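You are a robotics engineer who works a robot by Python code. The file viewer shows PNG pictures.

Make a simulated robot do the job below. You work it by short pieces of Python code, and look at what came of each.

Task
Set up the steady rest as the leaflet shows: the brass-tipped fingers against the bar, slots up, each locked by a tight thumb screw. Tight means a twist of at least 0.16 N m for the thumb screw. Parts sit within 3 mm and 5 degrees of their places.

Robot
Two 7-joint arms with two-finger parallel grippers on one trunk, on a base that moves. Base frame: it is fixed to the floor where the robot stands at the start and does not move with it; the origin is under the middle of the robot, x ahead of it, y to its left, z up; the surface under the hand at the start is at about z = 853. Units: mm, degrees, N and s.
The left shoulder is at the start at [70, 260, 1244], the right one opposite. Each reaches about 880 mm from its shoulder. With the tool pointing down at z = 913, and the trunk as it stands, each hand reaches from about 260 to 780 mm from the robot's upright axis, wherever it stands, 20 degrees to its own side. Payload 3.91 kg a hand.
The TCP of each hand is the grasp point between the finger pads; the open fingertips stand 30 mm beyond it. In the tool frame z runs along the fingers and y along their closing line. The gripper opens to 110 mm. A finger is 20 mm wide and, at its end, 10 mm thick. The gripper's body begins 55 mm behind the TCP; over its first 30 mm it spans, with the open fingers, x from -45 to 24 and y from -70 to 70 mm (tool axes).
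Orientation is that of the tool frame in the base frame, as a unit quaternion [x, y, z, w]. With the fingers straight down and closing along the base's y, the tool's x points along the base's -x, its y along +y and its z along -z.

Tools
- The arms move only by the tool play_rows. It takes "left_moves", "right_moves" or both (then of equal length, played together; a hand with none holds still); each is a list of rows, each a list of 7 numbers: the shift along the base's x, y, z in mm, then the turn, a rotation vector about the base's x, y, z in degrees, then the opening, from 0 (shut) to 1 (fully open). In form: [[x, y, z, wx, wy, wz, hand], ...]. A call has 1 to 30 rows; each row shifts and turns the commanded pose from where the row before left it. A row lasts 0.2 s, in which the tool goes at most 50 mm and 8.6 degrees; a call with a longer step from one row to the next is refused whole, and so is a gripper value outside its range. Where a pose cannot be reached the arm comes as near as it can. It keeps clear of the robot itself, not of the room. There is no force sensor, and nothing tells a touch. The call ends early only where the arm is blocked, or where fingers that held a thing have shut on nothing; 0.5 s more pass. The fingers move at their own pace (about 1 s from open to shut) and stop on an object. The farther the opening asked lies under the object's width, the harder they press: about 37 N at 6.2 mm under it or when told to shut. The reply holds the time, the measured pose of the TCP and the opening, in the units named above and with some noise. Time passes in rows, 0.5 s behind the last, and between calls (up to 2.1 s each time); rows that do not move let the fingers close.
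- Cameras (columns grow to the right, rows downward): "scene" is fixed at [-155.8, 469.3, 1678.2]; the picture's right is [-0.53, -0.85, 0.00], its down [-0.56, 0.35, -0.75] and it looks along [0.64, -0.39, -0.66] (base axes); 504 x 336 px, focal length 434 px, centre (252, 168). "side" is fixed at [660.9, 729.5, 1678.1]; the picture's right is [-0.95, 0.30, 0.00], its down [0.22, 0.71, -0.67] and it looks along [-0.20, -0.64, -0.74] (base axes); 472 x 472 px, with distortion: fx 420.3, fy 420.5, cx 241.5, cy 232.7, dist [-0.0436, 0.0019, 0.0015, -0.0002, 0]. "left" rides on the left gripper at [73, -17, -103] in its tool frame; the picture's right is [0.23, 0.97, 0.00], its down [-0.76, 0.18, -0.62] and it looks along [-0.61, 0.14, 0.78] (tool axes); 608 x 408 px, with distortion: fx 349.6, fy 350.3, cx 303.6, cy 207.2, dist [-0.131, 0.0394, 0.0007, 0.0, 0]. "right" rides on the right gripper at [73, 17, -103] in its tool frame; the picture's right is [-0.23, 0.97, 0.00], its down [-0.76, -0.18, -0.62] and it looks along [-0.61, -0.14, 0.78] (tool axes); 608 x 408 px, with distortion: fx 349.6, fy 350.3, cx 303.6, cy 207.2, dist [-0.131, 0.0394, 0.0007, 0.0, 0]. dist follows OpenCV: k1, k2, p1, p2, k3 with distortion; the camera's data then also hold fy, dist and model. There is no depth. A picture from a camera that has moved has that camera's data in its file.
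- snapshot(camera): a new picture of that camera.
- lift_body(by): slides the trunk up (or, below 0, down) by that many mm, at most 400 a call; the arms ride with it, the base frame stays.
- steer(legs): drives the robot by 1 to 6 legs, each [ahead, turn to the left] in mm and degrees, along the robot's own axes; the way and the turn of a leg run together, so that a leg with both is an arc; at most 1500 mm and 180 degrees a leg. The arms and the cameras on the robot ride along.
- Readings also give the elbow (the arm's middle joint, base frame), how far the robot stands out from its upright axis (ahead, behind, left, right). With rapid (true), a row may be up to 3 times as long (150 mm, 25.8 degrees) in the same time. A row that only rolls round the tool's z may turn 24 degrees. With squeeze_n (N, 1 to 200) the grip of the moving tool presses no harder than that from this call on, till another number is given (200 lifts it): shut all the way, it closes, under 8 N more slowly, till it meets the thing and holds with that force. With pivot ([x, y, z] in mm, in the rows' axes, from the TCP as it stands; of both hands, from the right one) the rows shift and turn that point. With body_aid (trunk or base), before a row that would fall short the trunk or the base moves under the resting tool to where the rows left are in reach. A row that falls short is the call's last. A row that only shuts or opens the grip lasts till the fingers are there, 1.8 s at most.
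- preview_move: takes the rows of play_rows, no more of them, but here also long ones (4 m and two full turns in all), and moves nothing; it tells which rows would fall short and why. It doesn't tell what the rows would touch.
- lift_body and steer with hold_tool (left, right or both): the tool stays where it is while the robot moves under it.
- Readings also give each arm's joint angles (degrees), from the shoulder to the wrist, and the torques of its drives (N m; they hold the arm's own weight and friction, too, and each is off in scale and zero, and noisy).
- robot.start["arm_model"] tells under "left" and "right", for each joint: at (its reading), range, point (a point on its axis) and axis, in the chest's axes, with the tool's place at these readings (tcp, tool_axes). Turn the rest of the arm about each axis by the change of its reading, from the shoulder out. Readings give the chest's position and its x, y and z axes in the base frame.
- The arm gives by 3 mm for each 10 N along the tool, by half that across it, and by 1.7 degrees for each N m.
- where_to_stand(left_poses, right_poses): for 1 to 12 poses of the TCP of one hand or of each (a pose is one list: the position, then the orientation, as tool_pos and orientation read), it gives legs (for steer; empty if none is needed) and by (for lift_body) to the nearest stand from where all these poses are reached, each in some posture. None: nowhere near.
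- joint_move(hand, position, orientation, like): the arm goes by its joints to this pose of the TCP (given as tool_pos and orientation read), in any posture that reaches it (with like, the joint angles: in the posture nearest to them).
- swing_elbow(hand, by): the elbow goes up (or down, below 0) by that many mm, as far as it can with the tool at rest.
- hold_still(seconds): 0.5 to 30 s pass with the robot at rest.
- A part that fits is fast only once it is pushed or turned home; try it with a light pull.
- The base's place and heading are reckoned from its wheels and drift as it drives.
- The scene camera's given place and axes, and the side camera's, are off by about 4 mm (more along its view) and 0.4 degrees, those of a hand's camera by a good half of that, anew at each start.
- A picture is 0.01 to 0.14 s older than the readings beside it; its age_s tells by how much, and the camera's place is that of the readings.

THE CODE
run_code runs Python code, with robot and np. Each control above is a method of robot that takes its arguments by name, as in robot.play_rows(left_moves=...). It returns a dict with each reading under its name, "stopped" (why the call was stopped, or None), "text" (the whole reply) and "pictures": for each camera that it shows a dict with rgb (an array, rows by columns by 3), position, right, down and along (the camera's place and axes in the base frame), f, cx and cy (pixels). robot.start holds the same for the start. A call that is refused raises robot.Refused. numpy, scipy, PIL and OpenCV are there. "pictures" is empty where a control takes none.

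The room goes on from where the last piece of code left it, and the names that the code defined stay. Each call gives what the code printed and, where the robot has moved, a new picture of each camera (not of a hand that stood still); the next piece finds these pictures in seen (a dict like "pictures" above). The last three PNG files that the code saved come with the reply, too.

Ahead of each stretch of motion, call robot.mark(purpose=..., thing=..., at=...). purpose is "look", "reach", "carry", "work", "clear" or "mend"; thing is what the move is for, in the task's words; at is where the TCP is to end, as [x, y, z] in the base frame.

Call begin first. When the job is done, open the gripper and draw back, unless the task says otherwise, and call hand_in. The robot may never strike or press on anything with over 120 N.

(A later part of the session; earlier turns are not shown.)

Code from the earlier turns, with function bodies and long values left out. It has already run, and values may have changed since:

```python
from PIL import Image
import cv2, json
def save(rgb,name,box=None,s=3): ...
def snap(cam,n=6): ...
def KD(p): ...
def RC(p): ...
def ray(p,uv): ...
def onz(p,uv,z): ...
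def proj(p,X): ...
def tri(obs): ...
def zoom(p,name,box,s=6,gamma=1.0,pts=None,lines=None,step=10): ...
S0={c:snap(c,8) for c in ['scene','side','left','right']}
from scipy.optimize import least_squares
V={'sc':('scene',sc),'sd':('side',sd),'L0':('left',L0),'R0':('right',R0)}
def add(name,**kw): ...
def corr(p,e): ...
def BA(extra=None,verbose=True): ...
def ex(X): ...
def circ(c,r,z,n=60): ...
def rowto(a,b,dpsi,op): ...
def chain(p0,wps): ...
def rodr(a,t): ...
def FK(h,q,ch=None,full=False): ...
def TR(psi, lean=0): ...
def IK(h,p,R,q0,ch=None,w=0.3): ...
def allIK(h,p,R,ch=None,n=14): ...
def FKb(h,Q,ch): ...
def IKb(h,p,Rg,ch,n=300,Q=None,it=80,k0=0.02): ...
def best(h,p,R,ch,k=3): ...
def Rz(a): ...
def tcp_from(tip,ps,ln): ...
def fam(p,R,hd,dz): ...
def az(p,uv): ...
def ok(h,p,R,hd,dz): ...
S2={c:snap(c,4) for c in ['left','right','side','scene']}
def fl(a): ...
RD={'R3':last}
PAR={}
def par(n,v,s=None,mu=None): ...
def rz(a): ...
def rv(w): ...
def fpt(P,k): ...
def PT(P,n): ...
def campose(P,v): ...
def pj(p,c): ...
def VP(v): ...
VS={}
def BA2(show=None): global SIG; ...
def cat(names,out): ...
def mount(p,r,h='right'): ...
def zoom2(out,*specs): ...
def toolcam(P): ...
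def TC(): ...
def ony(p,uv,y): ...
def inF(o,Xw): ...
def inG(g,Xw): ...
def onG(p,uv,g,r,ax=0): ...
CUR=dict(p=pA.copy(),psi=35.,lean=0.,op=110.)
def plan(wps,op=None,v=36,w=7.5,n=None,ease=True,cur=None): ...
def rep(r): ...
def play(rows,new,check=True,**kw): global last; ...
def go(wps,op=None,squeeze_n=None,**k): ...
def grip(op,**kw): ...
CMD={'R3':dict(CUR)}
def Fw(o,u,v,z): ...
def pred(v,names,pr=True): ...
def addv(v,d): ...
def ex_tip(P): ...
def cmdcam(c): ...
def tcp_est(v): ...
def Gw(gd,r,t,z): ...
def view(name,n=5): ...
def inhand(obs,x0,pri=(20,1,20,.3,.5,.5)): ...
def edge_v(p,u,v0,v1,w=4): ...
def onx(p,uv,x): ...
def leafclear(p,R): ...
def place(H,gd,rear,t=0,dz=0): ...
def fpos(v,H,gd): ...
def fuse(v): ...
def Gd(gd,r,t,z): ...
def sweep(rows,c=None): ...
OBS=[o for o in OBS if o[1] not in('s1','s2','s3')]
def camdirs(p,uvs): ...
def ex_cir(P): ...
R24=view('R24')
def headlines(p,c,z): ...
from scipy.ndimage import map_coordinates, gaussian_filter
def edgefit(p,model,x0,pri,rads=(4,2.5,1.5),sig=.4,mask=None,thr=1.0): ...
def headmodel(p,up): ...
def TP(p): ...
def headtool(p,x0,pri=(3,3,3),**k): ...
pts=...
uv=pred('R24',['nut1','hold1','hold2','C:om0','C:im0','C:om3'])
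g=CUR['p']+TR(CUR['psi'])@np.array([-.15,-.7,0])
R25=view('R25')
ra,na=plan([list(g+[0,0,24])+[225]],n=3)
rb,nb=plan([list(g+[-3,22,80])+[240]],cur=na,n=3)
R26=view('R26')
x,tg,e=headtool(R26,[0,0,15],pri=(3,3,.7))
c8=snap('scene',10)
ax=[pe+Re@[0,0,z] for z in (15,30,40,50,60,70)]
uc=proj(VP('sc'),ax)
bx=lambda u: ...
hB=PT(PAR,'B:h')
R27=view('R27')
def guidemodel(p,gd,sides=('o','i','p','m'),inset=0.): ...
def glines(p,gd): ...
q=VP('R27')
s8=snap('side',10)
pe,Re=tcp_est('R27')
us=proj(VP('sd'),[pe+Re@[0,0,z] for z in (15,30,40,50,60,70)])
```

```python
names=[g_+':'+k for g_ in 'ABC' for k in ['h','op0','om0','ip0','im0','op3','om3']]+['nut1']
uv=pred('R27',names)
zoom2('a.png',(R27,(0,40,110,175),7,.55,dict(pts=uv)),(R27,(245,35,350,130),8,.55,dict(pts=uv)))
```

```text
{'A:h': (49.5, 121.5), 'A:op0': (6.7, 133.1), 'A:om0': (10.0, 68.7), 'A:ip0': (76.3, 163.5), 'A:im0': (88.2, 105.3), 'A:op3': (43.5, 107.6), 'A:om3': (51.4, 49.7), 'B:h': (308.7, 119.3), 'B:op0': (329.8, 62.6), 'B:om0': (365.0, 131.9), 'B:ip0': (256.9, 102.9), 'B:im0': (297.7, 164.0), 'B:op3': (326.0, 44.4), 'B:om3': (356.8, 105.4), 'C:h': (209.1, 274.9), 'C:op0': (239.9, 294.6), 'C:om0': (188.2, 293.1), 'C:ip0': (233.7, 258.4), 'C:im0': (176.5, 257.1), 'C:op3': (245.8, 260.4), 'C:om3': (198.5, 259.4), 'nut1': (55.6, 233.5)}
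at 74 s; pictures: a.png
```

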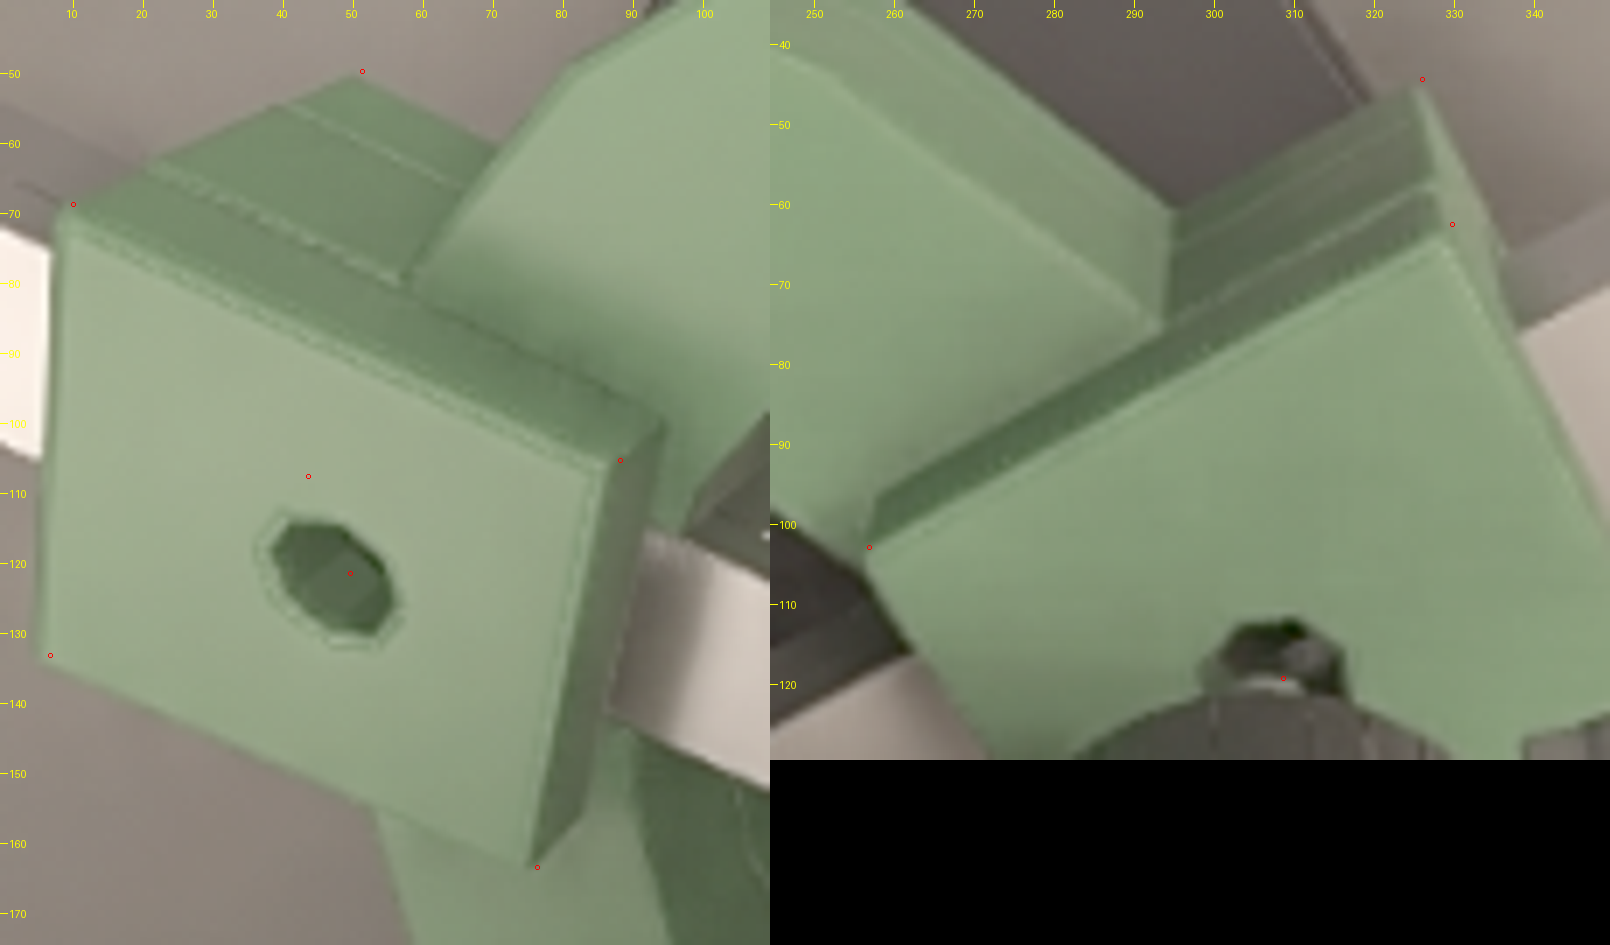

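```python
def locfit(v,d,keep=True):
    if keep: addv(v,d)
    Xs=np.array([PT(PAR,n) for n in d]); U=np.array(list(d.values()),float); P=dict(PAR)
    def f(e):
        P['v'+v]=e; o,R=campose(P,v); return np.r_[((pj(V[v][1],(Xs-o)@R.T)-U)/.35).ravel(),e/np.array([.7,.7,.7,.07,.07,.07])]
    s=least_squares(f,np.zeros(6)); par('v'+v,s.x,VS[v],mu=np.zeros(6)); print('loc',s.x,'max res',np.abs(s.fun[:-6]).max()*.35)
def holeoff(v,gd):
    pe,Re=tcp_est(v); h=PT(PAR,gd+':h'); ht=Re.T@(h-pe); w=Re@np.r_[ht[:2],0]
    print('hole in tool',ht,'world shift',w,'tcp-cmd',pe-CMD[v]['p'],'axis',Re[:2,2]*57.3); return ht,w
locfit('R27',{'A:h':(47.2,122.1),'A:om0':(8,69.3),'A:im0':(86.8,106),'A:ip0':(74.8,164),'A:op0':(4.8,133.6),'A:om3':(50,50),'B:op0':(328.8,63.3),'B:ip0':(255.7,103.7),'B:op3':(325,45)})
ht,w=holeoff('R27','B')
zg=PAR['ring'][2]
robot.mark(purpose='work',thing='first thumb screw',at=fl(hB+[0,0,43]))
c0=CUR['p']+w; c0[2]=zg
def zview(name,gd):
    p=view(name); q=VP(name)
    x,tg,e=headtool(p,[0,0,15.3],pri=(.3,.3,3)); pe,Re=tcp_est(name)
    print(name,'head in tool',x,'tcp above guide',round(pe[2]-zg,1),'cmd',round(CUR['p'][2]-zg,1)); return p
go([list(c0+[0,0,61])+[335],list(c0+[0,0,54])+[335]],v=3)
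R28=zview('R28','B')
zoom(R28,'a.png',(220,40,400,200),7,.5,lines=glines(VP('R28'),'B'))
```

```text
loc [ 0.21  0.4  -0.68  0.02  0.    0.05] max res 0.6025149492059683
hole in tool [-0.54  0.8  64.84] world shift [ 0.83  0.5  -0.  ] tcp-cmd [-0.79 -0.31 -0.16] axis [-0.03 -0.16]
t 75.5 cmd [574.06 -78.71 989.16] 335.0 err [ 0.34 -0.29 -0.66] [-0.09  0.14 -0.18] open 29.3 chest z 1408.5 stop None
   q [81.0, 54.2, -110.5, 106.8, -64.7, -12.7, -160.9] tq [17.6, 2.73, 7.12, 0.45, 0.22, 0.18, -0.09]
R28 head in tool [ 0.1   0.02 15.3 ] tcp above guide 53.5 cmd 54.0
at 75 s; pictures: scene, right, side, a.png
```

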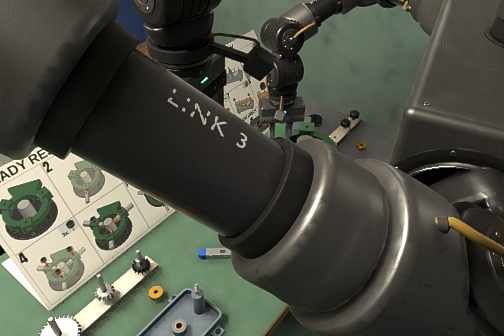

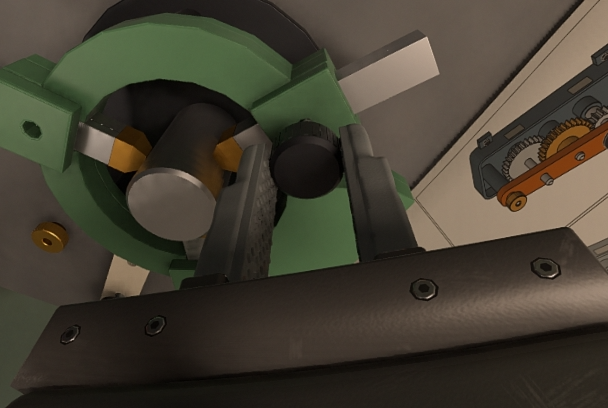

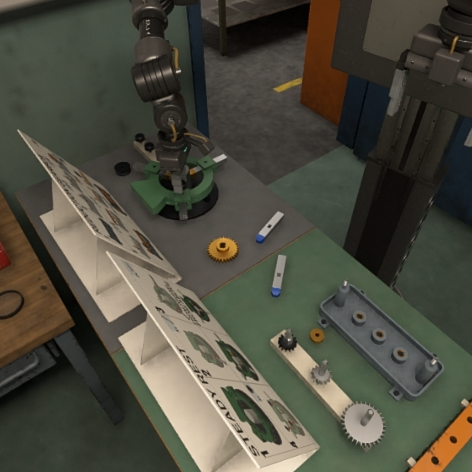

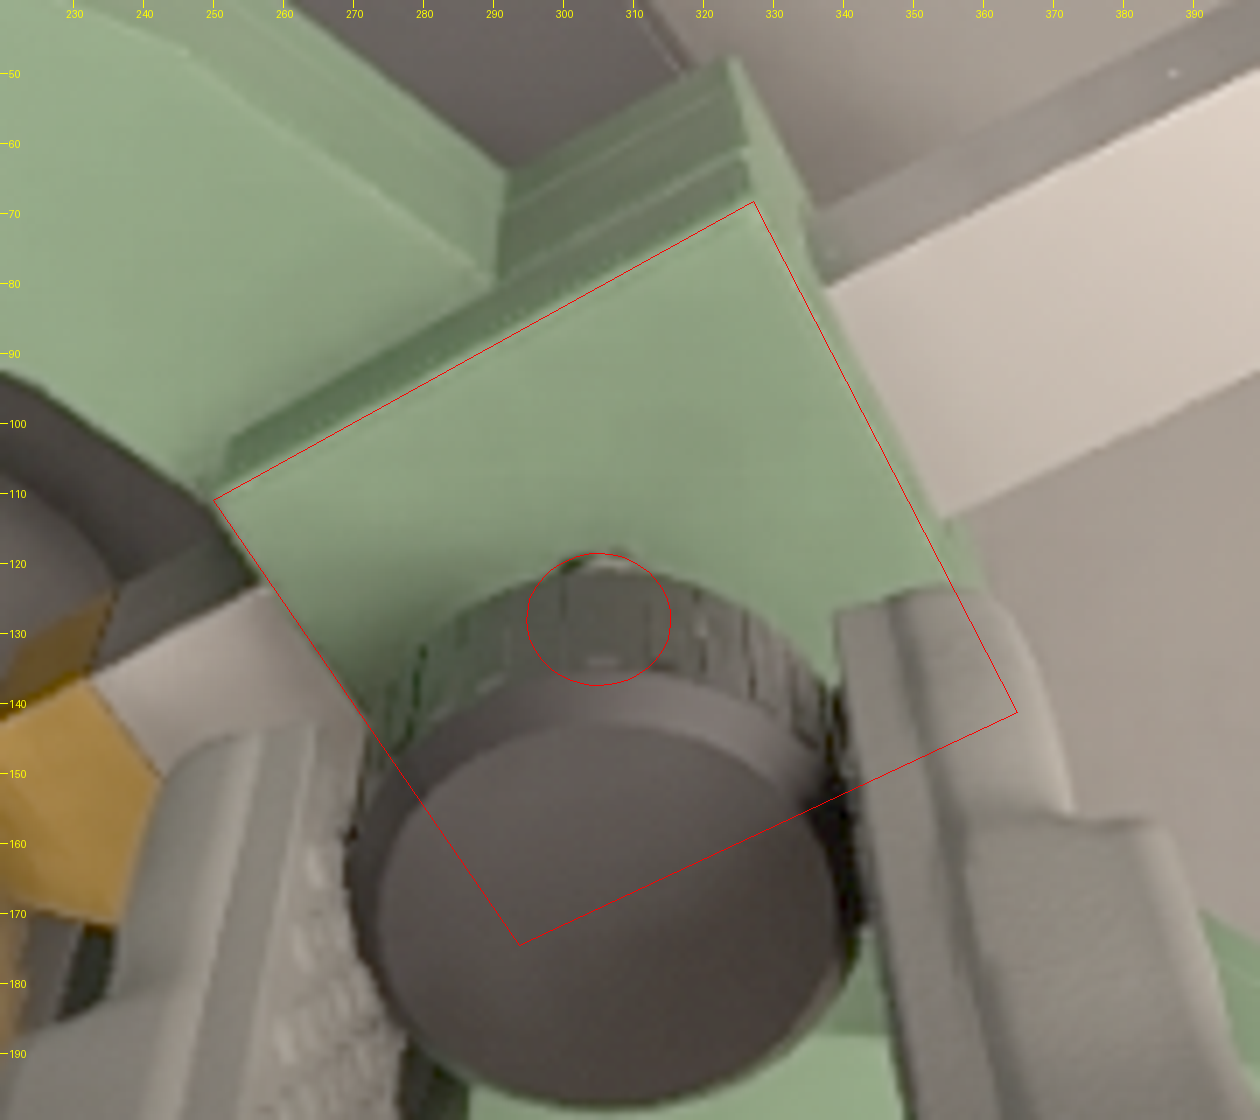

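```python
from scipy.spatial import ConvexHull
SCREWS={}
def occl(v,op):
    m=np.zeros((408,608),np.uint8); tc=TC(); q=VP(v)
    def fill(uv): cv2.fillConvexPoly(m,cv2.convexHull(np.clip(uv,-2000,2000).astype(np.int32)),1)
    for sg in(1,-1):
        fill(proj(tc,[(x,sg*y,z) for x in(-10,10) for y in(op/2,op/2+11) for z in(30,0)]))
        fill(proj(tc,[(x,sg*y,z) for x in(-12,12) for y in(op/2,op/2+17) for z in(0,-55)]))
    for gd,h in SCREWS.items():
        c=PT(PAR,gd+':h'); cc=(c-q['position'])@RC(q).T
        if cc[2]>0 and np.hypot(*cc[:2])/cc[2]<1.5:
            fill(proj(q,np.vstack([circ(c,16,c[2]+h+1),circ(c,16,c[2]+h-16)]))); fill(proj(q,np.vstack([circ(c,5,c[2]+h),circ(c,5,c[2])])))
    return cv2.dilate(m,np.ones((7,7),np.uint8))
def ringedges(o):
    rh,ri,ro,hw,zb=PAR['rd']; A=[];T=[]
    for gd in 'ABC':
        for s_ in 'oipm':
            for f in np.linspace(.1,.9,10):
                if s_ in 'oi': a=np.array([ro if s_=='o' else ri,(2*f-1)*hw,0]); b=a+[0,.3,0]
                else: a=np.array([ri+f*(ro-ri),hw if s_=='p' else -hw,0]); b=a+[.3,0,0]
                A.append(Gw(gd,*a));T.append(Gw(gd,*b))
        for sg in(1,-1):
            for r_ in np.linspace(118,147,8): A.append(Gw(gd,r_,sg*10,-10.9));T.append(Gw(gd,r_+.3,sg*10,-10.9))
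    return np.array(A),np.array(T)
def track(v,show=None):
    PAR.pop('v'+v,None); q=VP(v); m=occl(v,RD[v]['right_opening']); A,T=ringedges(q['position'])
    c=(A-q['position'])@RC(q).T; k=(c[:,2]>20)&(np.abs(c[:,0]/c[:,2])<1.05)&(np.abs(c[:,1]/c[:,2])<.72); A=A[k];T=T[k]
    o=q['position']; mk=lambda a:m[np.clip(a[:,1],0,407).astype(int),np.clip(a[:,0],0,607).astype(int)]==0
    def model(x,x0):
        R=rv(x[3:]); return (A-o-x[:3])@R+o,(T-o-x[:3])@R+o
    x,tg,e=edgefit(q,model,np.zeros(6),np.array([.7,.7,.7,.05,.05,.05]),mask=mk,sig=.7,thr=2)
    par('v'+v,x,VS[v],mu=np.zeros(6))
    if show: zoom(q,show,(0,0,608,310),2.5,.6,pts=tg,step=50)
    return len(tg),round(e,2)
SCREWS['B']=49; print(track('R27')); holeoff('R27','B')
SCREWS['B']=38; print(track('R28','a.png')); holeoff('R28','B')
```

```text
(77, 0.4)
hole in tool [-0.26  1.55 63.88] world shift [ 0.89  1.29 -0.01] tcp-cmd [-0.84 -1.05 -1.11] axis [-0.04 -0.22]
(63, 0.38)
hole in tool [ 1.6   0.76 52.11] world shift [-1.13  1.36 -0.  ] tcp-cmd [ 0.46 -1.61 -1.89] axis [-0.18 -0.27]
at 75 s; pictures: a.png
```

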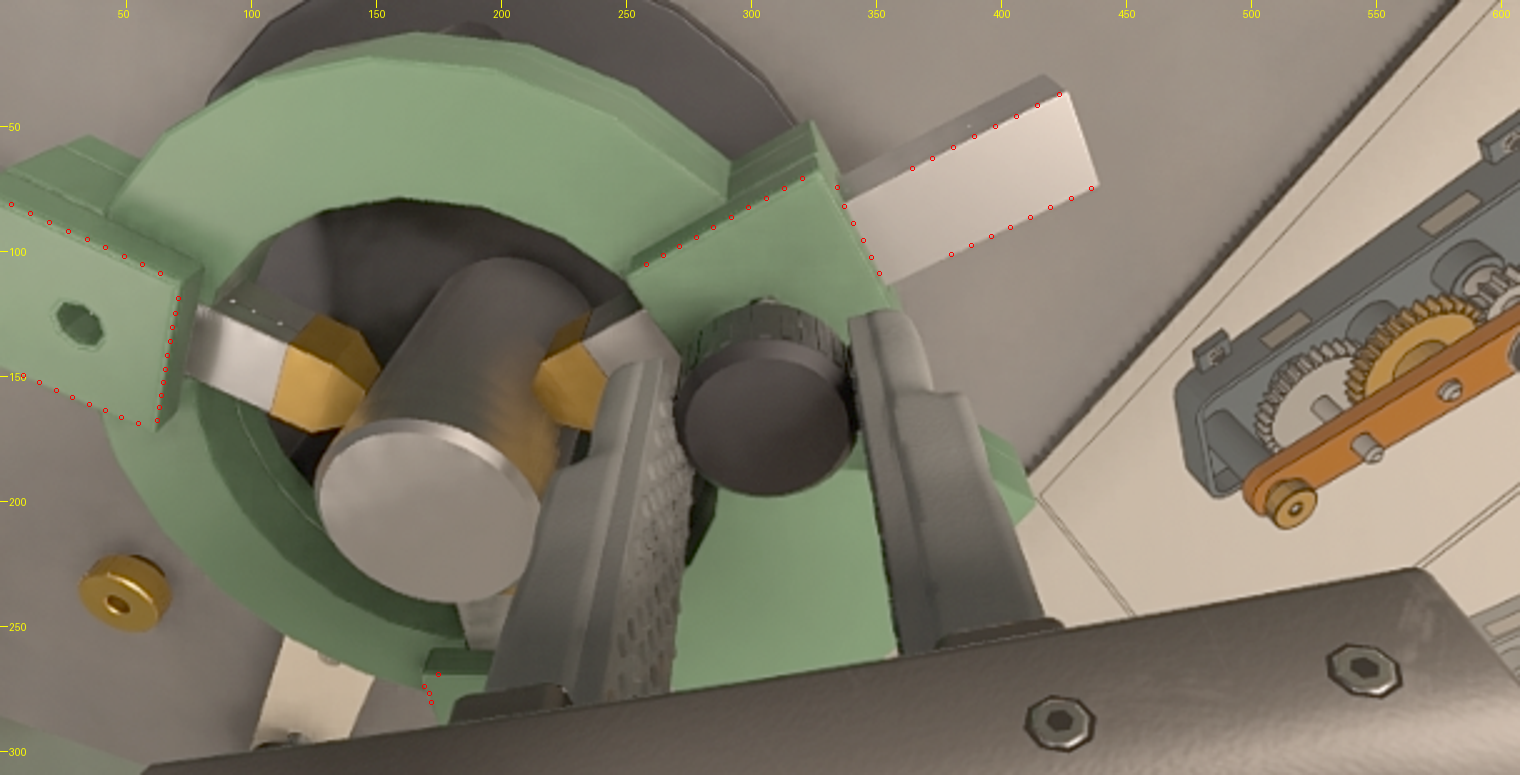

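```python
d27={o[1]:o[2] for o in OBS if o[0]=='R27'}; PAR.pop('vR27'); locfit('R27',d27,False); PAR.pop('vR28')
def gray(p): return cv2.cvtColor((255*(p['rgb']/255.)**.6).astype(np.uint8),cv2.COLOR_RGB2GRAY)
def relfit(v,ref,Xs):
    # planar patches round known points, warped from the reference view, matched in the new one
    PAR.pop('v'+v,None); q=VP(v); qr=VP(ref); U=[];XX=[]
    g=(255*(q['rgb']/255.)**.6).astype(np.float32); gr=(255*(qr['rgb']/255.)**.6).astype(np.float32)
    for Xp in Xs:
        def patch(cam,img,h):
            a=np.arange(-h,h+.01,.25); xx,yy=np.meshgrid(a,a); uv=proj(cam,np.c_[Xp[0]+xx.ravel(),Xp[1]+yy.ravel(),np.full(xx.size,Xp[2])]).reshape(len(a),len(a),2).astype(np.float32)
            return cv2.remap(img,uv[...,0],uv[...,1],cv2.INTER_CUBIC,borderMode=cv2.BORDER_REPLICATE)
        s=cv2.matchTemplate(patch(q,g,10),patch(qr,gr,7),cv2.TM_CCOEFF_NORMED); j,i=np.unravel_index(s.argmax(),s.shape)
        if s.max()<.8 or min(i,j)==0 or max(i,j)==len(s)-1: continue
        sub=lambda a,b,c:.5*(a-c)/(a-2*b+c)
        dx=(i+sub(*s[j,i-1:i+2])-12)*.25; dy=(j+sub(*s[j-1:j+2,i])-12)*.25
        U.append(proj(q,Xp+[dx,dy,0])[0]);XX.append(Xp)
    XX=np.array(XX);U=np.array(U);P=dict(PAR)
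    def f(e):
        P['v'+v]=e; o,R=campose(P,v); return np.r_[((pj(V[v][1],(XX-o)@R.T)-U)/.3).ravel(),e/np.array([.8,.8,.8,.07,.07,.07])]
    s=least_squares(f,np.zeros(6)); par('v'+v,s.x,VS[v],mu=np.zeros(6)); return len(XX),round(float(np.abs(s.fun[:-6]).max()*.3),2)
XB=[PT(PAR,'A:h'),PAR['nut1'],Gw('B',150,10,-10.9),Gw('B',150,-10,-10.9),PT(PAR,'B:op3'),Gw('A',43,0,-10.9)]
print(relfit('R28','R27',XB)); ht,w=holeoff('R28','B')
base=54-ht[2]; n=29
for h in [50,46.5,43.5,41]:
    go([list(c0+[0,0,h])+[335]],n=2)
    zview(f'R{n}','B'); print(relfit(f'R{n}','R28',XB)); ht,w=holeoff(f'R{n}','B'); n+=1
    if ht[2]+base-h>.7: break
```

```text
loc [ 0.21  0.4  -0.68  0.02  0.    0.05] max res 0.6025149492059683
(6, 0.2)
hole in tool [ 1.17 -0.25 53.33] world shift [-1.16  0.27  0.  ] tcp-cmd [ 0.49 -0.55 -0.67] axis [-0.17 -0.23]
t 76.5 cmd [574.06 -78.71 985.16] 335.0 err [-0.46 -1.39  3.44] [-0.14 -0.09 -0.18] open 29.3 chest z 1407.6 stop None
   q [80.8, 54.1, -110.5, 106.7, -64.6, -13.0, -160.8] tq [15.18, 2.41, 5.33, 0.54, 0.43, 0.07, -0.08]
R29 head in tool [ 0.16  0.03 15.22] tcp above guide 53.7 cmd 50.0
(6, 0.21)
hole in tool [ 0.51 -0.37 52.96] world shift [-0.62 -0.12 -0.  ] tcp-cmd [-0.37 -0.14  2.96] axis [ 0.17 -0.25]
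at 77 s; pictures: scene, side
```

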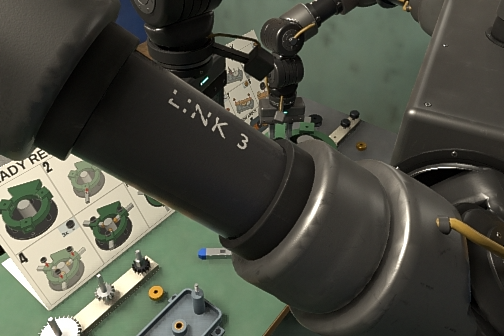

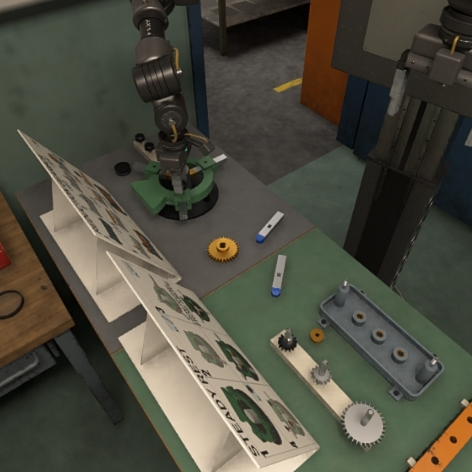

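```python
R29=V['R29'][1]
print([onz(TC(),(306,119.2),z) for z in (50,53,55,57,59)])
b=(290,105,322,130)
zoom2('a.png',(R27,b,16,.5),(R28,b,16,.5),(R29,b,16,.5))
s9=snap('side',10); pe,Re=tcp_est('R29'); us=proj(VP('sd'),[pe+Re@[0,0,z] for z in (15,30,40,53)])
zoom2('b.png',(s8,(168,172,198,202),16,.6),(s9,(168,172,198,202),16,.6,dict(pts=us,step=5)),(S0['side'],(168,172,198,202),16,.6))
im=Image.fromarray(S2['right']['rgb']).crop((578,108,608,135)).rotate(180).resize((600,540),Image.BICUBIC); im.save('/tmp/x1.bmp')
im=Image.fromarray(S2['left']['rgb']).crop((225,205,255,232)).rotate(180).resize((600,540),Image.BICUBIC); im.save('/tmp/x2.bmp'); cat(['/tmp/x1.bmp','/tmp/x2.bmp'],'c.png')
print([np.linalg.norm(onz(VP('R26'),uv,873.8)[:2]-onz(VP('R26'),(332.8,103.5),873.8)[:2]) for uv in [(325.4,104),(340.2,103),(333,96.6),(332,110.3)]])
```

```text
[array([ 6.68,  1.55, 50.  ]), array([ 5.36,  1.26, 53.  ]), array([ 4.48,  1.07, 55.  ]), array([ 3.6 ,  0.87, 57.  ]), array([ 2.72,  0.68, 59.  ])]
[np.float64(4.953666279401772), np.float64(4.950812257376533), np.float64(4.809912262884724), np.float64(4.855341586244341)]
at 77 s; pictures: a.png, b.png, c.png
```

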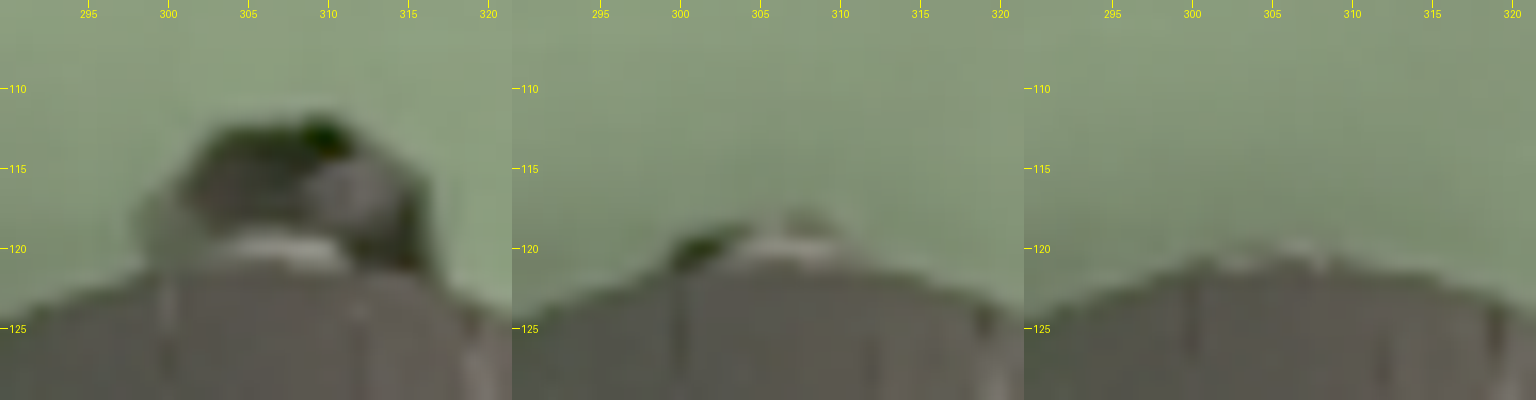

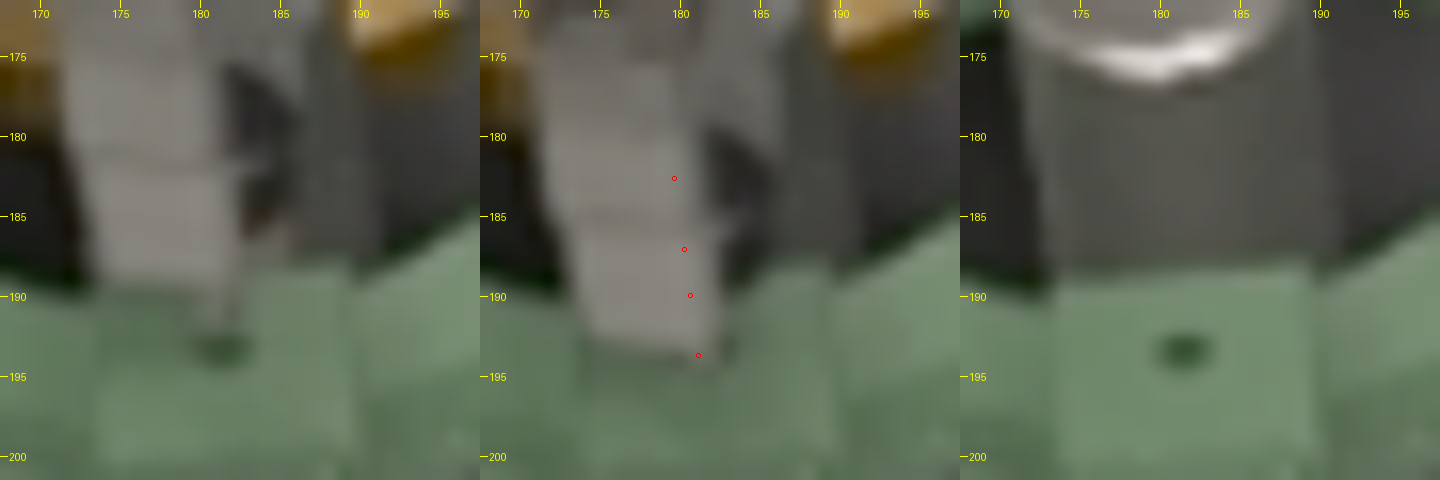

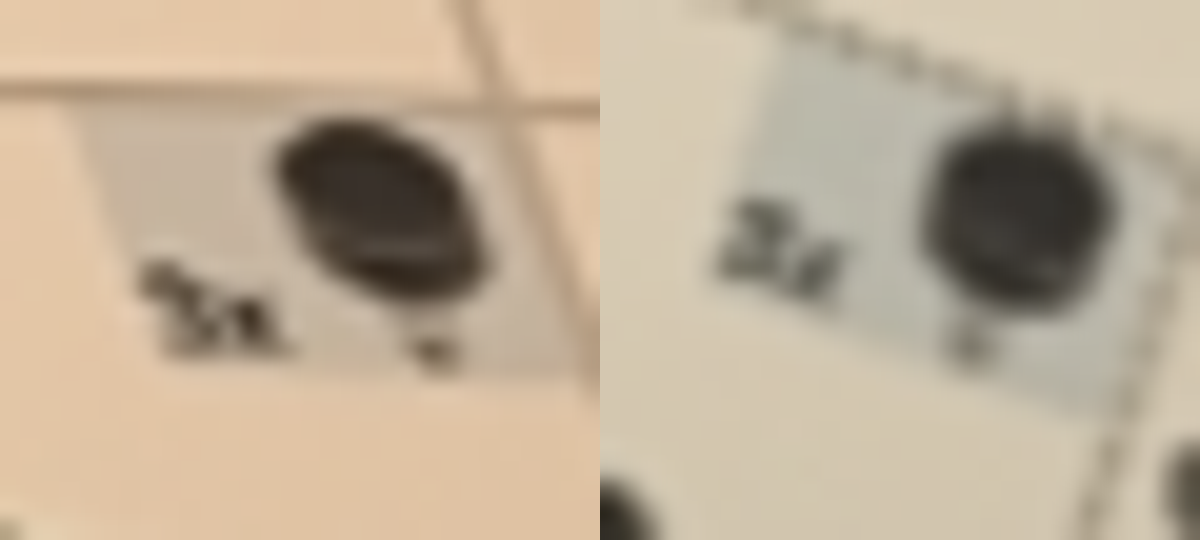

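```python
def rollrows(deg,shift=None,op=None,step=24,cur=None):
    c=dict(cur or CUR); op=c['op'] if op is None else op; rows=[]; rem=deg
    if shift is not None:
        a=float(np.sign(deg)*min(8,abs(deg))); rows.append(fl(list(shift)+[0,0,a,op/110])); rem-=a; c['p']=c['p']+np.array(shift)
    k=int(np.ceil(abs(rem)/step-1e-9))
    rows+=[fl([0,0,0,0,0,rem/max(k,1),op/110])]*k
    c['psi']+=deg; c['op']=op; return rows,c
def roll(deg,shift=None,**k): return play(*rollrows(deg,shift,**k))
roll(-100,[-.7,.2,0],step=23.5)
R30=zview('R30','B')
zoom(R30,'a.png',(200,40,420,220),6,.5,lines=glines(VP('R30'),'B'))
```

```text
t 78.0 cmd [573.36 -78.51 985.16] 235.0 err [-1.76 -0.79  2.04] [-0.05 -0.15  0.03] open 29.3 chest z 1408.4 stop None
   q [75.2, 55.0, -101.9, 106.3, -69.0, -14.8, -62.0] tq [14.11, 3.32, 5.63, 0.98, 0.46, 0.09, -0.02]
R30 head in tool [ 0.27  0.17 14.05] tcp above guide 53.0 cmd 50.0
at 78 s; pictures: scene, right, side, a.png
```

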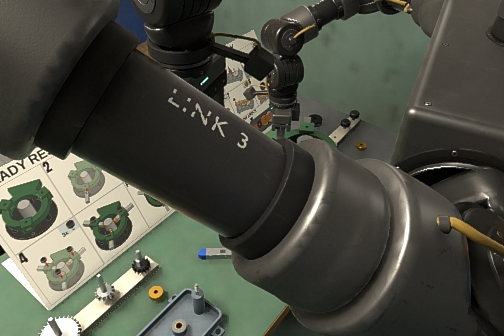

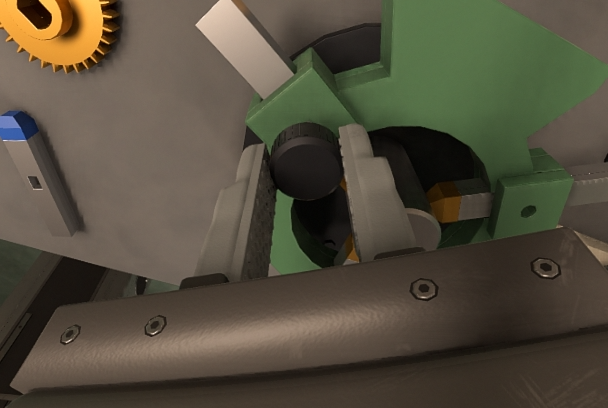

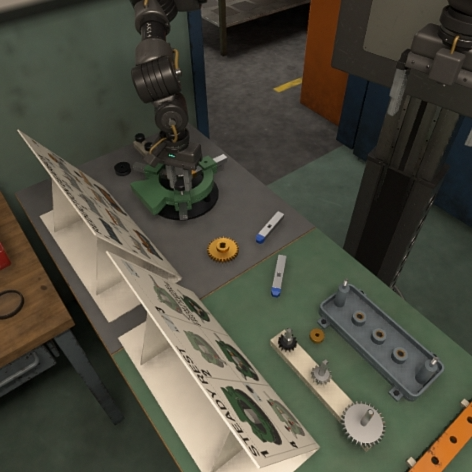

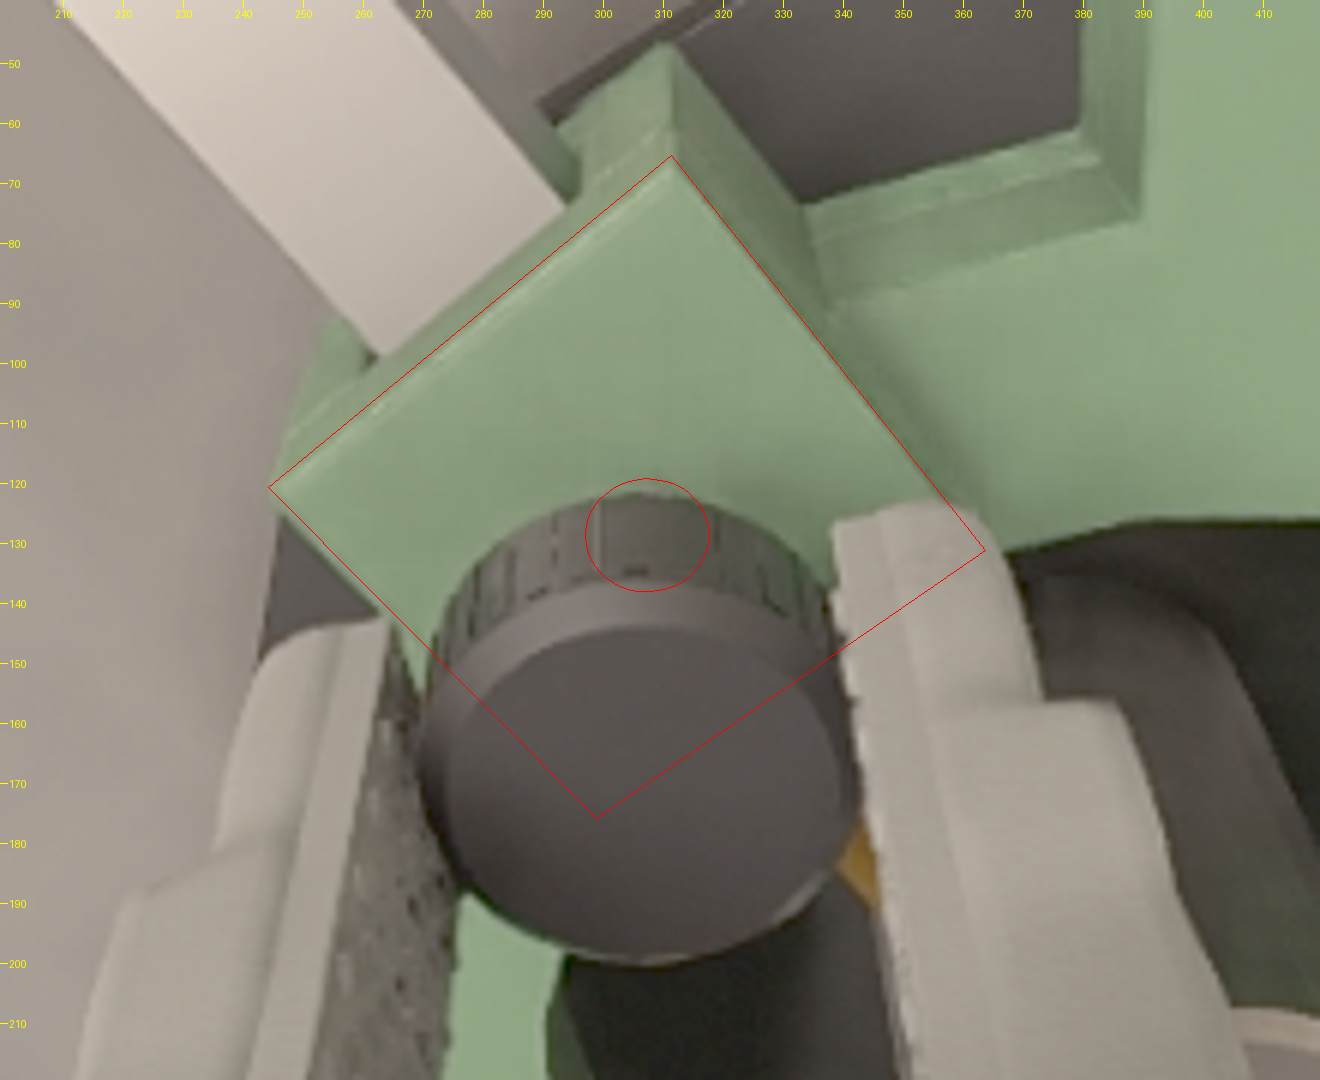

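```python
FE=[(PT(PAR,'A:h'),'R27'),(PT(PAR,'C:h'),'R3'),(PT(PAR,'B:h'),'R3'),(PAR['nut1'],'R24'),(PAR['gear'],'R15'),(PAR['pul'],'R21'),(Gw('B',150,10,-10.9),'R28'),(Gw('B',150,-10,-10.9),'R28'),(Gw('A',150,10,-10.9),'R11'),(Gw('A',150,-10,-10.9),'R11'),(Gw('C',150,10,-10.9),'R23'),(Gw('C',150,-10,-10.9),'R23'),(PAR['hold1'],'R24'),(PAR['hold2'],'R24')]
uv=pred('R30',names+['gear'])
uv=np.vstack([uv,proj(VP('R30'),[f[0] for f in FE])])
zoom2('a.png',(R30,(480,140,590,250),7,.55,dict(pts=uv)),(R30,(185,0,325,130),6,.55,dict(pts=uv)))
zoom2('b.png',(R29,(255,110,355,210),7,.5,{}),(R30,(255,110,355,210),7,.5,{}))
zoom2('c.png',(R30,(0,0,70,45),9,.7,dict(pts=uv)))
```

```text
{'A:h': (337.2, 304.3), 'A:op0': (349.0, 325.6), 'A:om0': (300.4, 315.3), 'A:ip0': (373.5, 295.7), 'A:im0': (321.0, 283.3), 'A:op3': (345.0, 289.5), 'A:om3': (300.7, 278.8), 'B:h': (307.4, 128.9), 'B:op0': (244.3, 120.7), 'B:om0': (311.4, 65.4), 'B:ip0': (299.0, 175.9), 'B:im0': (363.7, 131.3), 'B:op3': (253.1, 93.8), 'B:om3': (310.1, 45.7), 'C:h': (527.1, 209.3), 'C:op0': (573.1, 176.5), 'C:om0': (553.4, 229.6), 'C:ip0': (504.1, 185.4), 'C:im0': (491.8, 237.9), 'C:op3': (540.3, 145.6), 'C:om3': (526.6, 195.9), 'nut1': (478.5, 294.0), 'gear': (33.9, 11.0)}
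at 78 s; pictures: a.png, b.png, c.png
```

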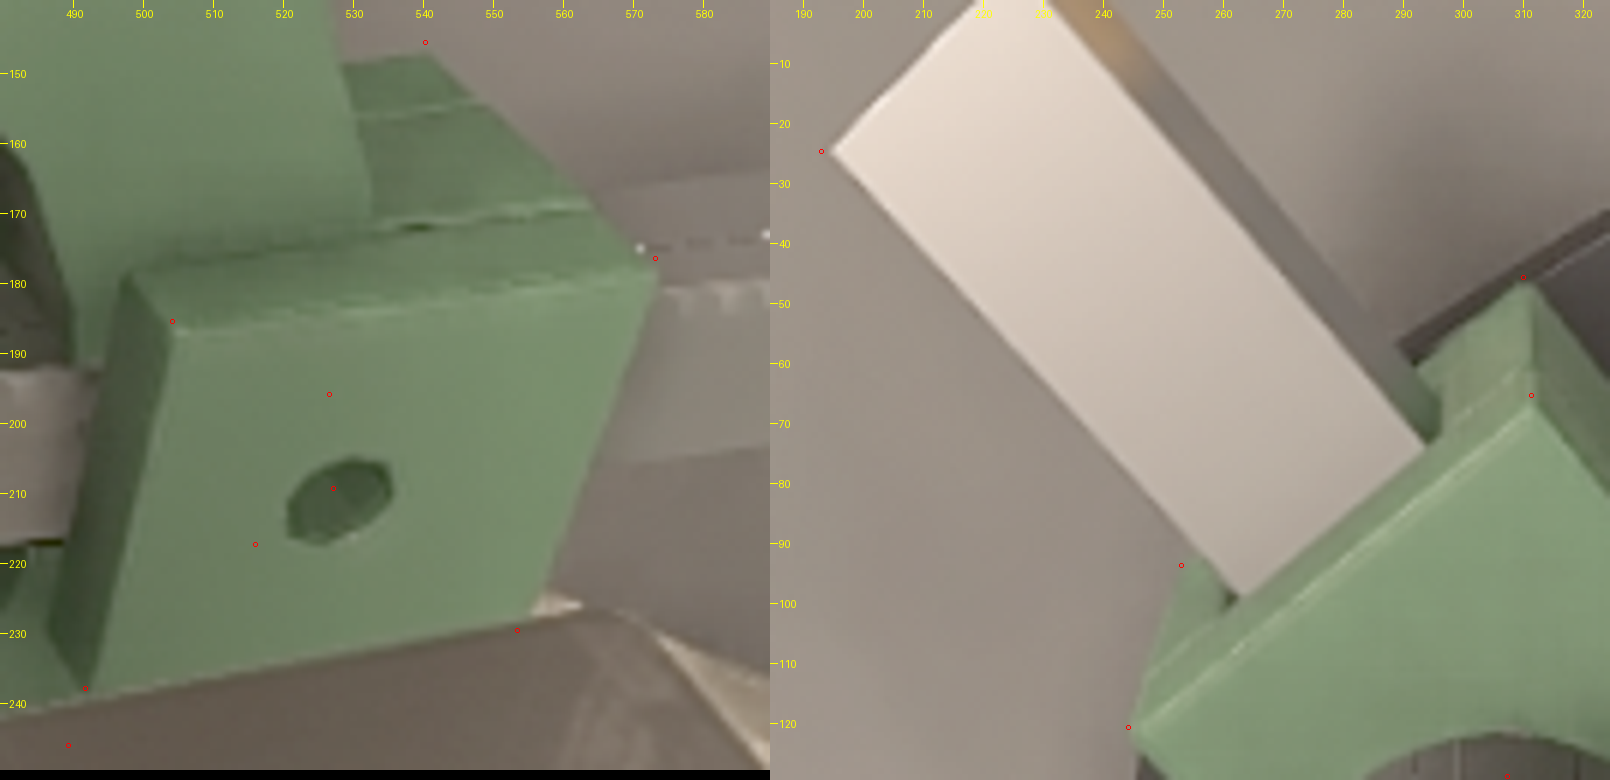

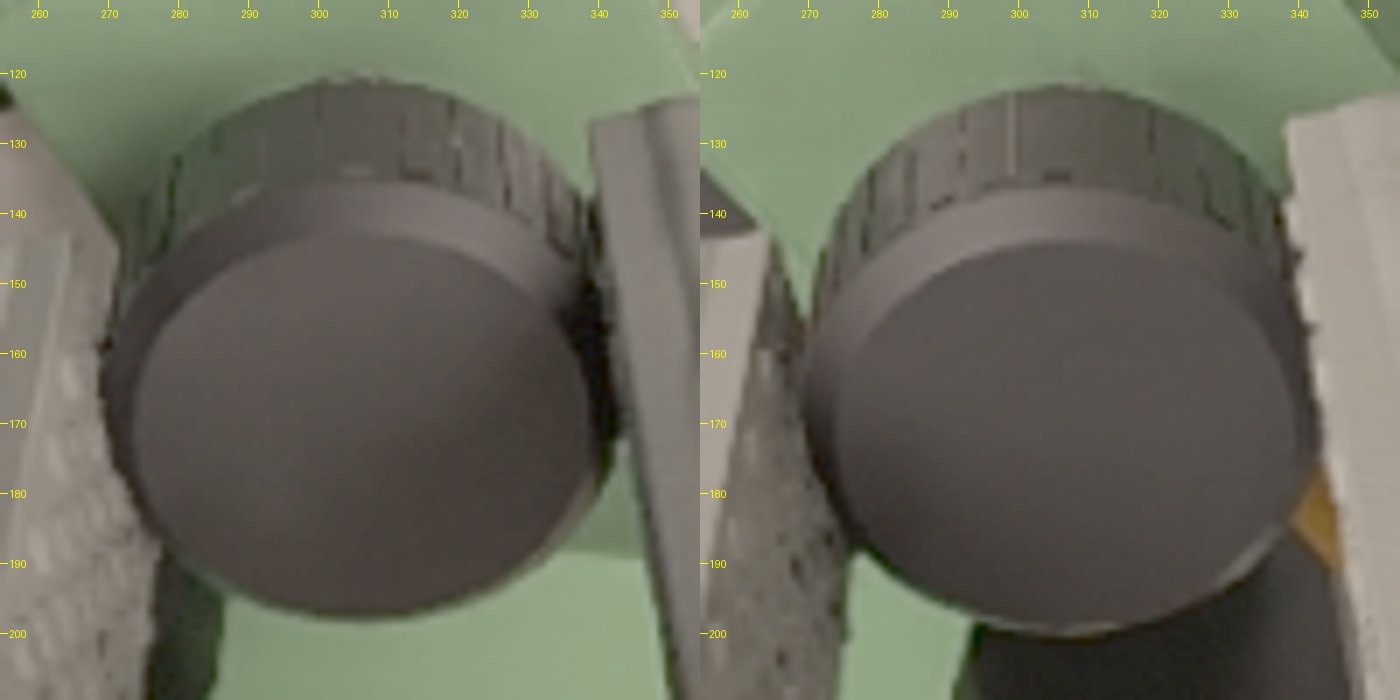

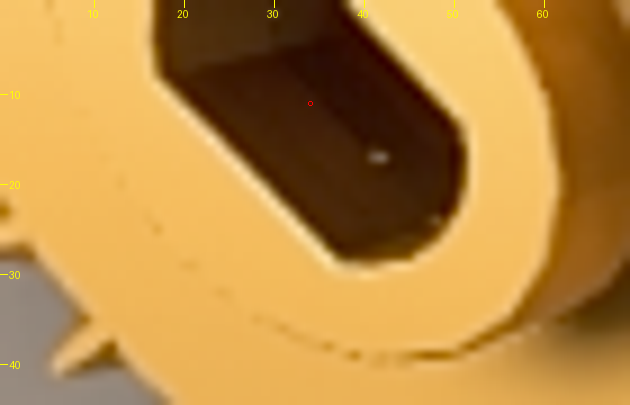

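```python
locfit('R30',{'C:h':(528,211.1),'C:ip0':(504.3,186.8),'C:op0':(574,177.7),'C:op3':(540.7,146.8),'B:om0':(311.7,66),'B:op0':(244.5,121.6),'B:om3':(310.5,46)})
ht,w=holeoff('R30','B'); print('head top',ht[2]-14.05)
roll(-120)
R31=zview('R31','B')
uv=pred('R31',names+['gear'])
zoom(R31,'a.png',(200,40,420,220),6,.5,pts=uv)
```

```text
loc [-0.03  0.09 -0.73  0.05  0.01  0.08] max res 0.46684507776606665
hole in tool [ 0.12  0.84 52.28] world shift [ 0.76 -0.38  0.  ] tcp-cmd [-0.94 -0.26  2.28] axis [ 0.07 -0.06]
head top 38.2283490355541
t 79.5 cmd [573.36 -78.51 985.16] 115.0 err [-1.66  0.41  2.64] [-0.06 -0.1  -0.09] open 29.3 chest z 1408.8 stop None
   q [68.4, 55.5, -91.4, 105.6, -74.5, -16.8, 56.5] tq [15.06, 5.84, 6.03, 1.62, 0.21, 0.01, -0.02]
R31 head in tool [-0.07 -0.02 14.68] tcp above guide 52.7 cmd 50.0
{'B:h': (305.0, 128.4), 'B:op0': (326.0, 177.5), 'B:om0': (251.3, 153.6), 'B:ip0': (359.9, 109.5), 'B:im0': (276.4, 78.5), 'B:op3': (323.1, 145.0), 'B:om3': (258.8, 123.3), 'gear': (343.1, 266.1)}
at 80 s; pictures: scene, right, side, a.png
```

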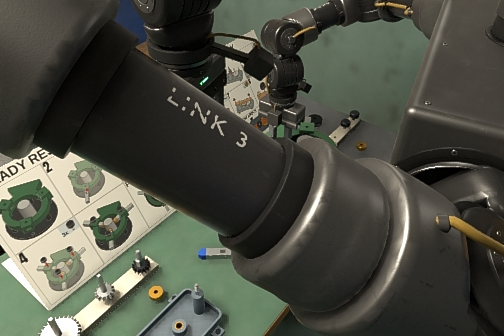

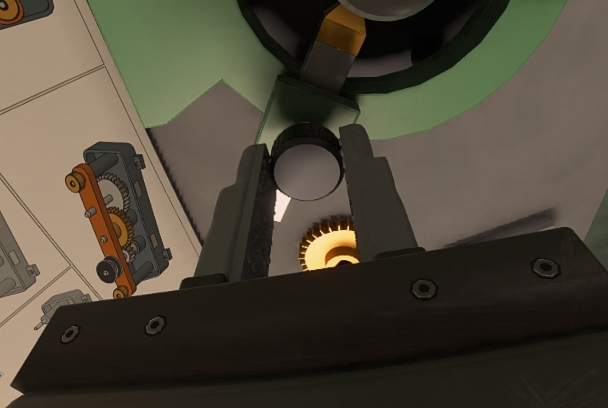

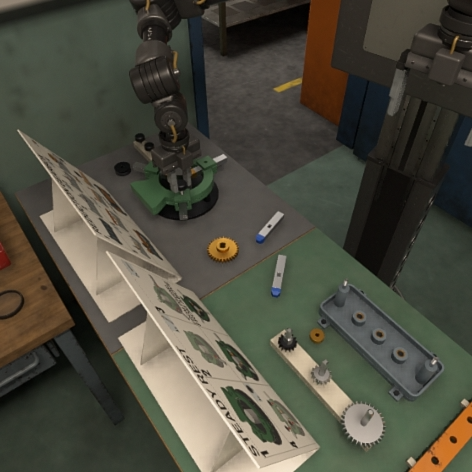

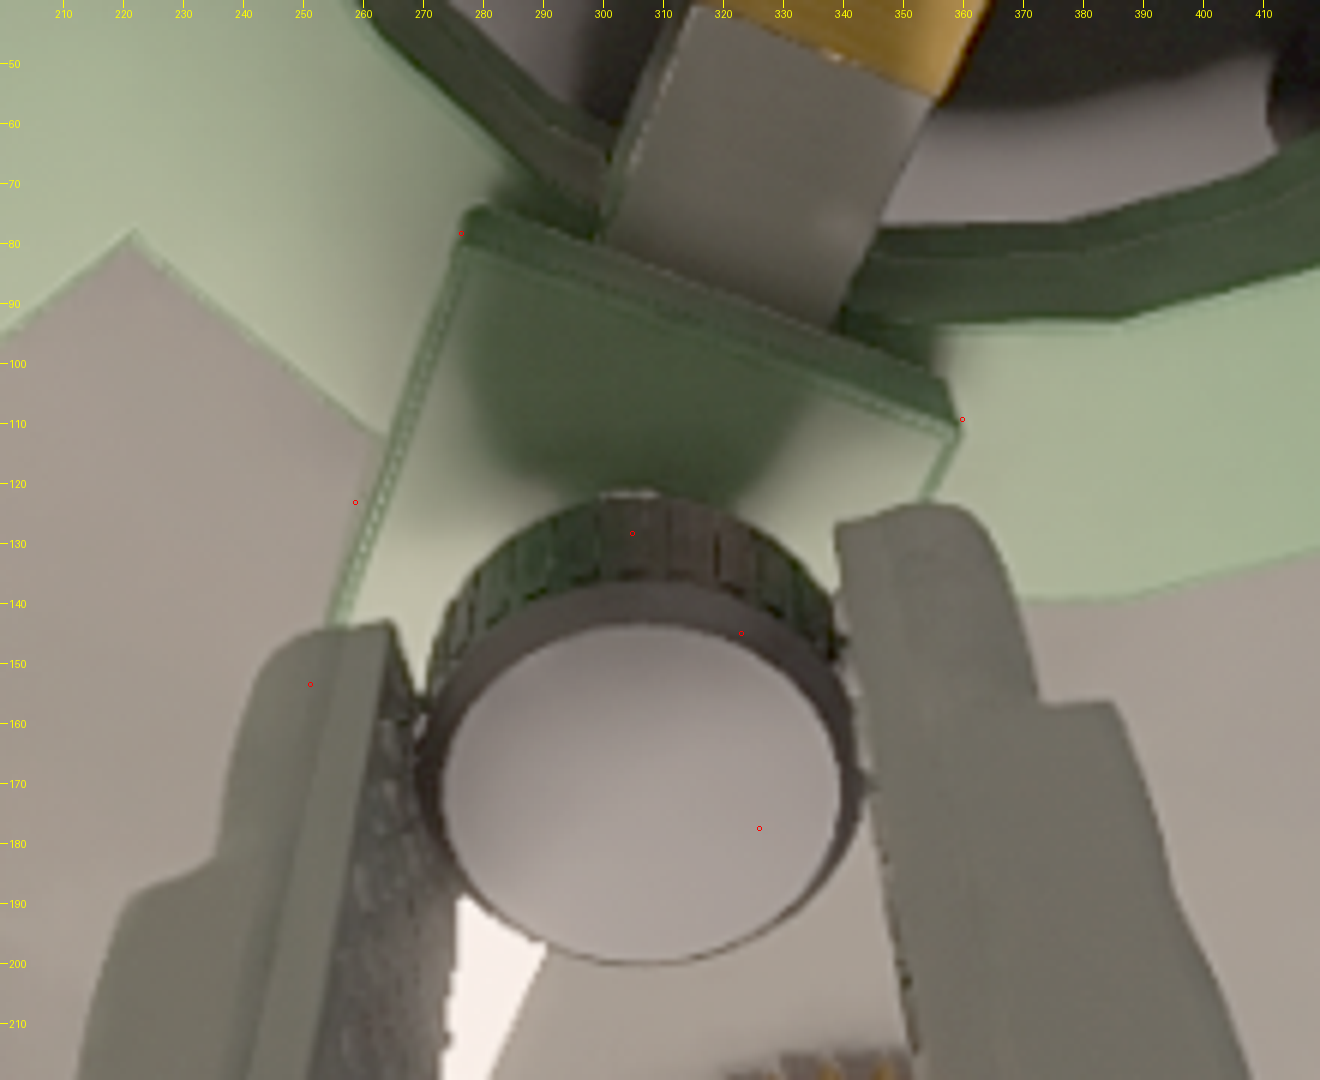

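```python
roll(-110)
R32=zview('R32','B')
print(relfit('R32','R28',XB)); ht,w=holeoff('R32','B')
for v in ['R28','R29','R30','R31','R32']: print(v,headtool(V[v][1],[0,0,15],pri=(3,.1,3))[0])
zoom2('a.png',(R29,(240,40,380,210),5,.5,{}),(R32,(240,40,380,210),5,.5,{}))
```

```text
t 81.2 cmd [573.36 -78.51 985.16] 5.0 err [-0.26 -1.09  1.14] [0.   0.   0.16] open 29.3 chest z 1409.9 stop None
   q [68.6, 55.5, -92.0, 105.4, -73.8, -16.8, 166.0] tq [17.41, 5.31, 7.39, 0.81, 0.21, -0.1, -0.11]
R32 head in tool [ 0.16  0.01 14.17] tcp above guide 50.9 cmd 50.0
(3, 0.26)
hole in tool [ 0.26 -0.26 49.99] world shift [-0.24 -0.28 -0.  ] tcp-cmd [ 0.04 -0.42 -0.01] axis [0.09 0.01]
R28 [ 0.14  0.02 15.25]
R29 [ 0.17  0.03 15.21]
R30 [ 0.28  0.17 14.03]
R31 [-0.08 -0.02 14.69]
R32 [ 0.19  0.02 14.12]
at 81 s; pictures: scene, right, side, a.png
```

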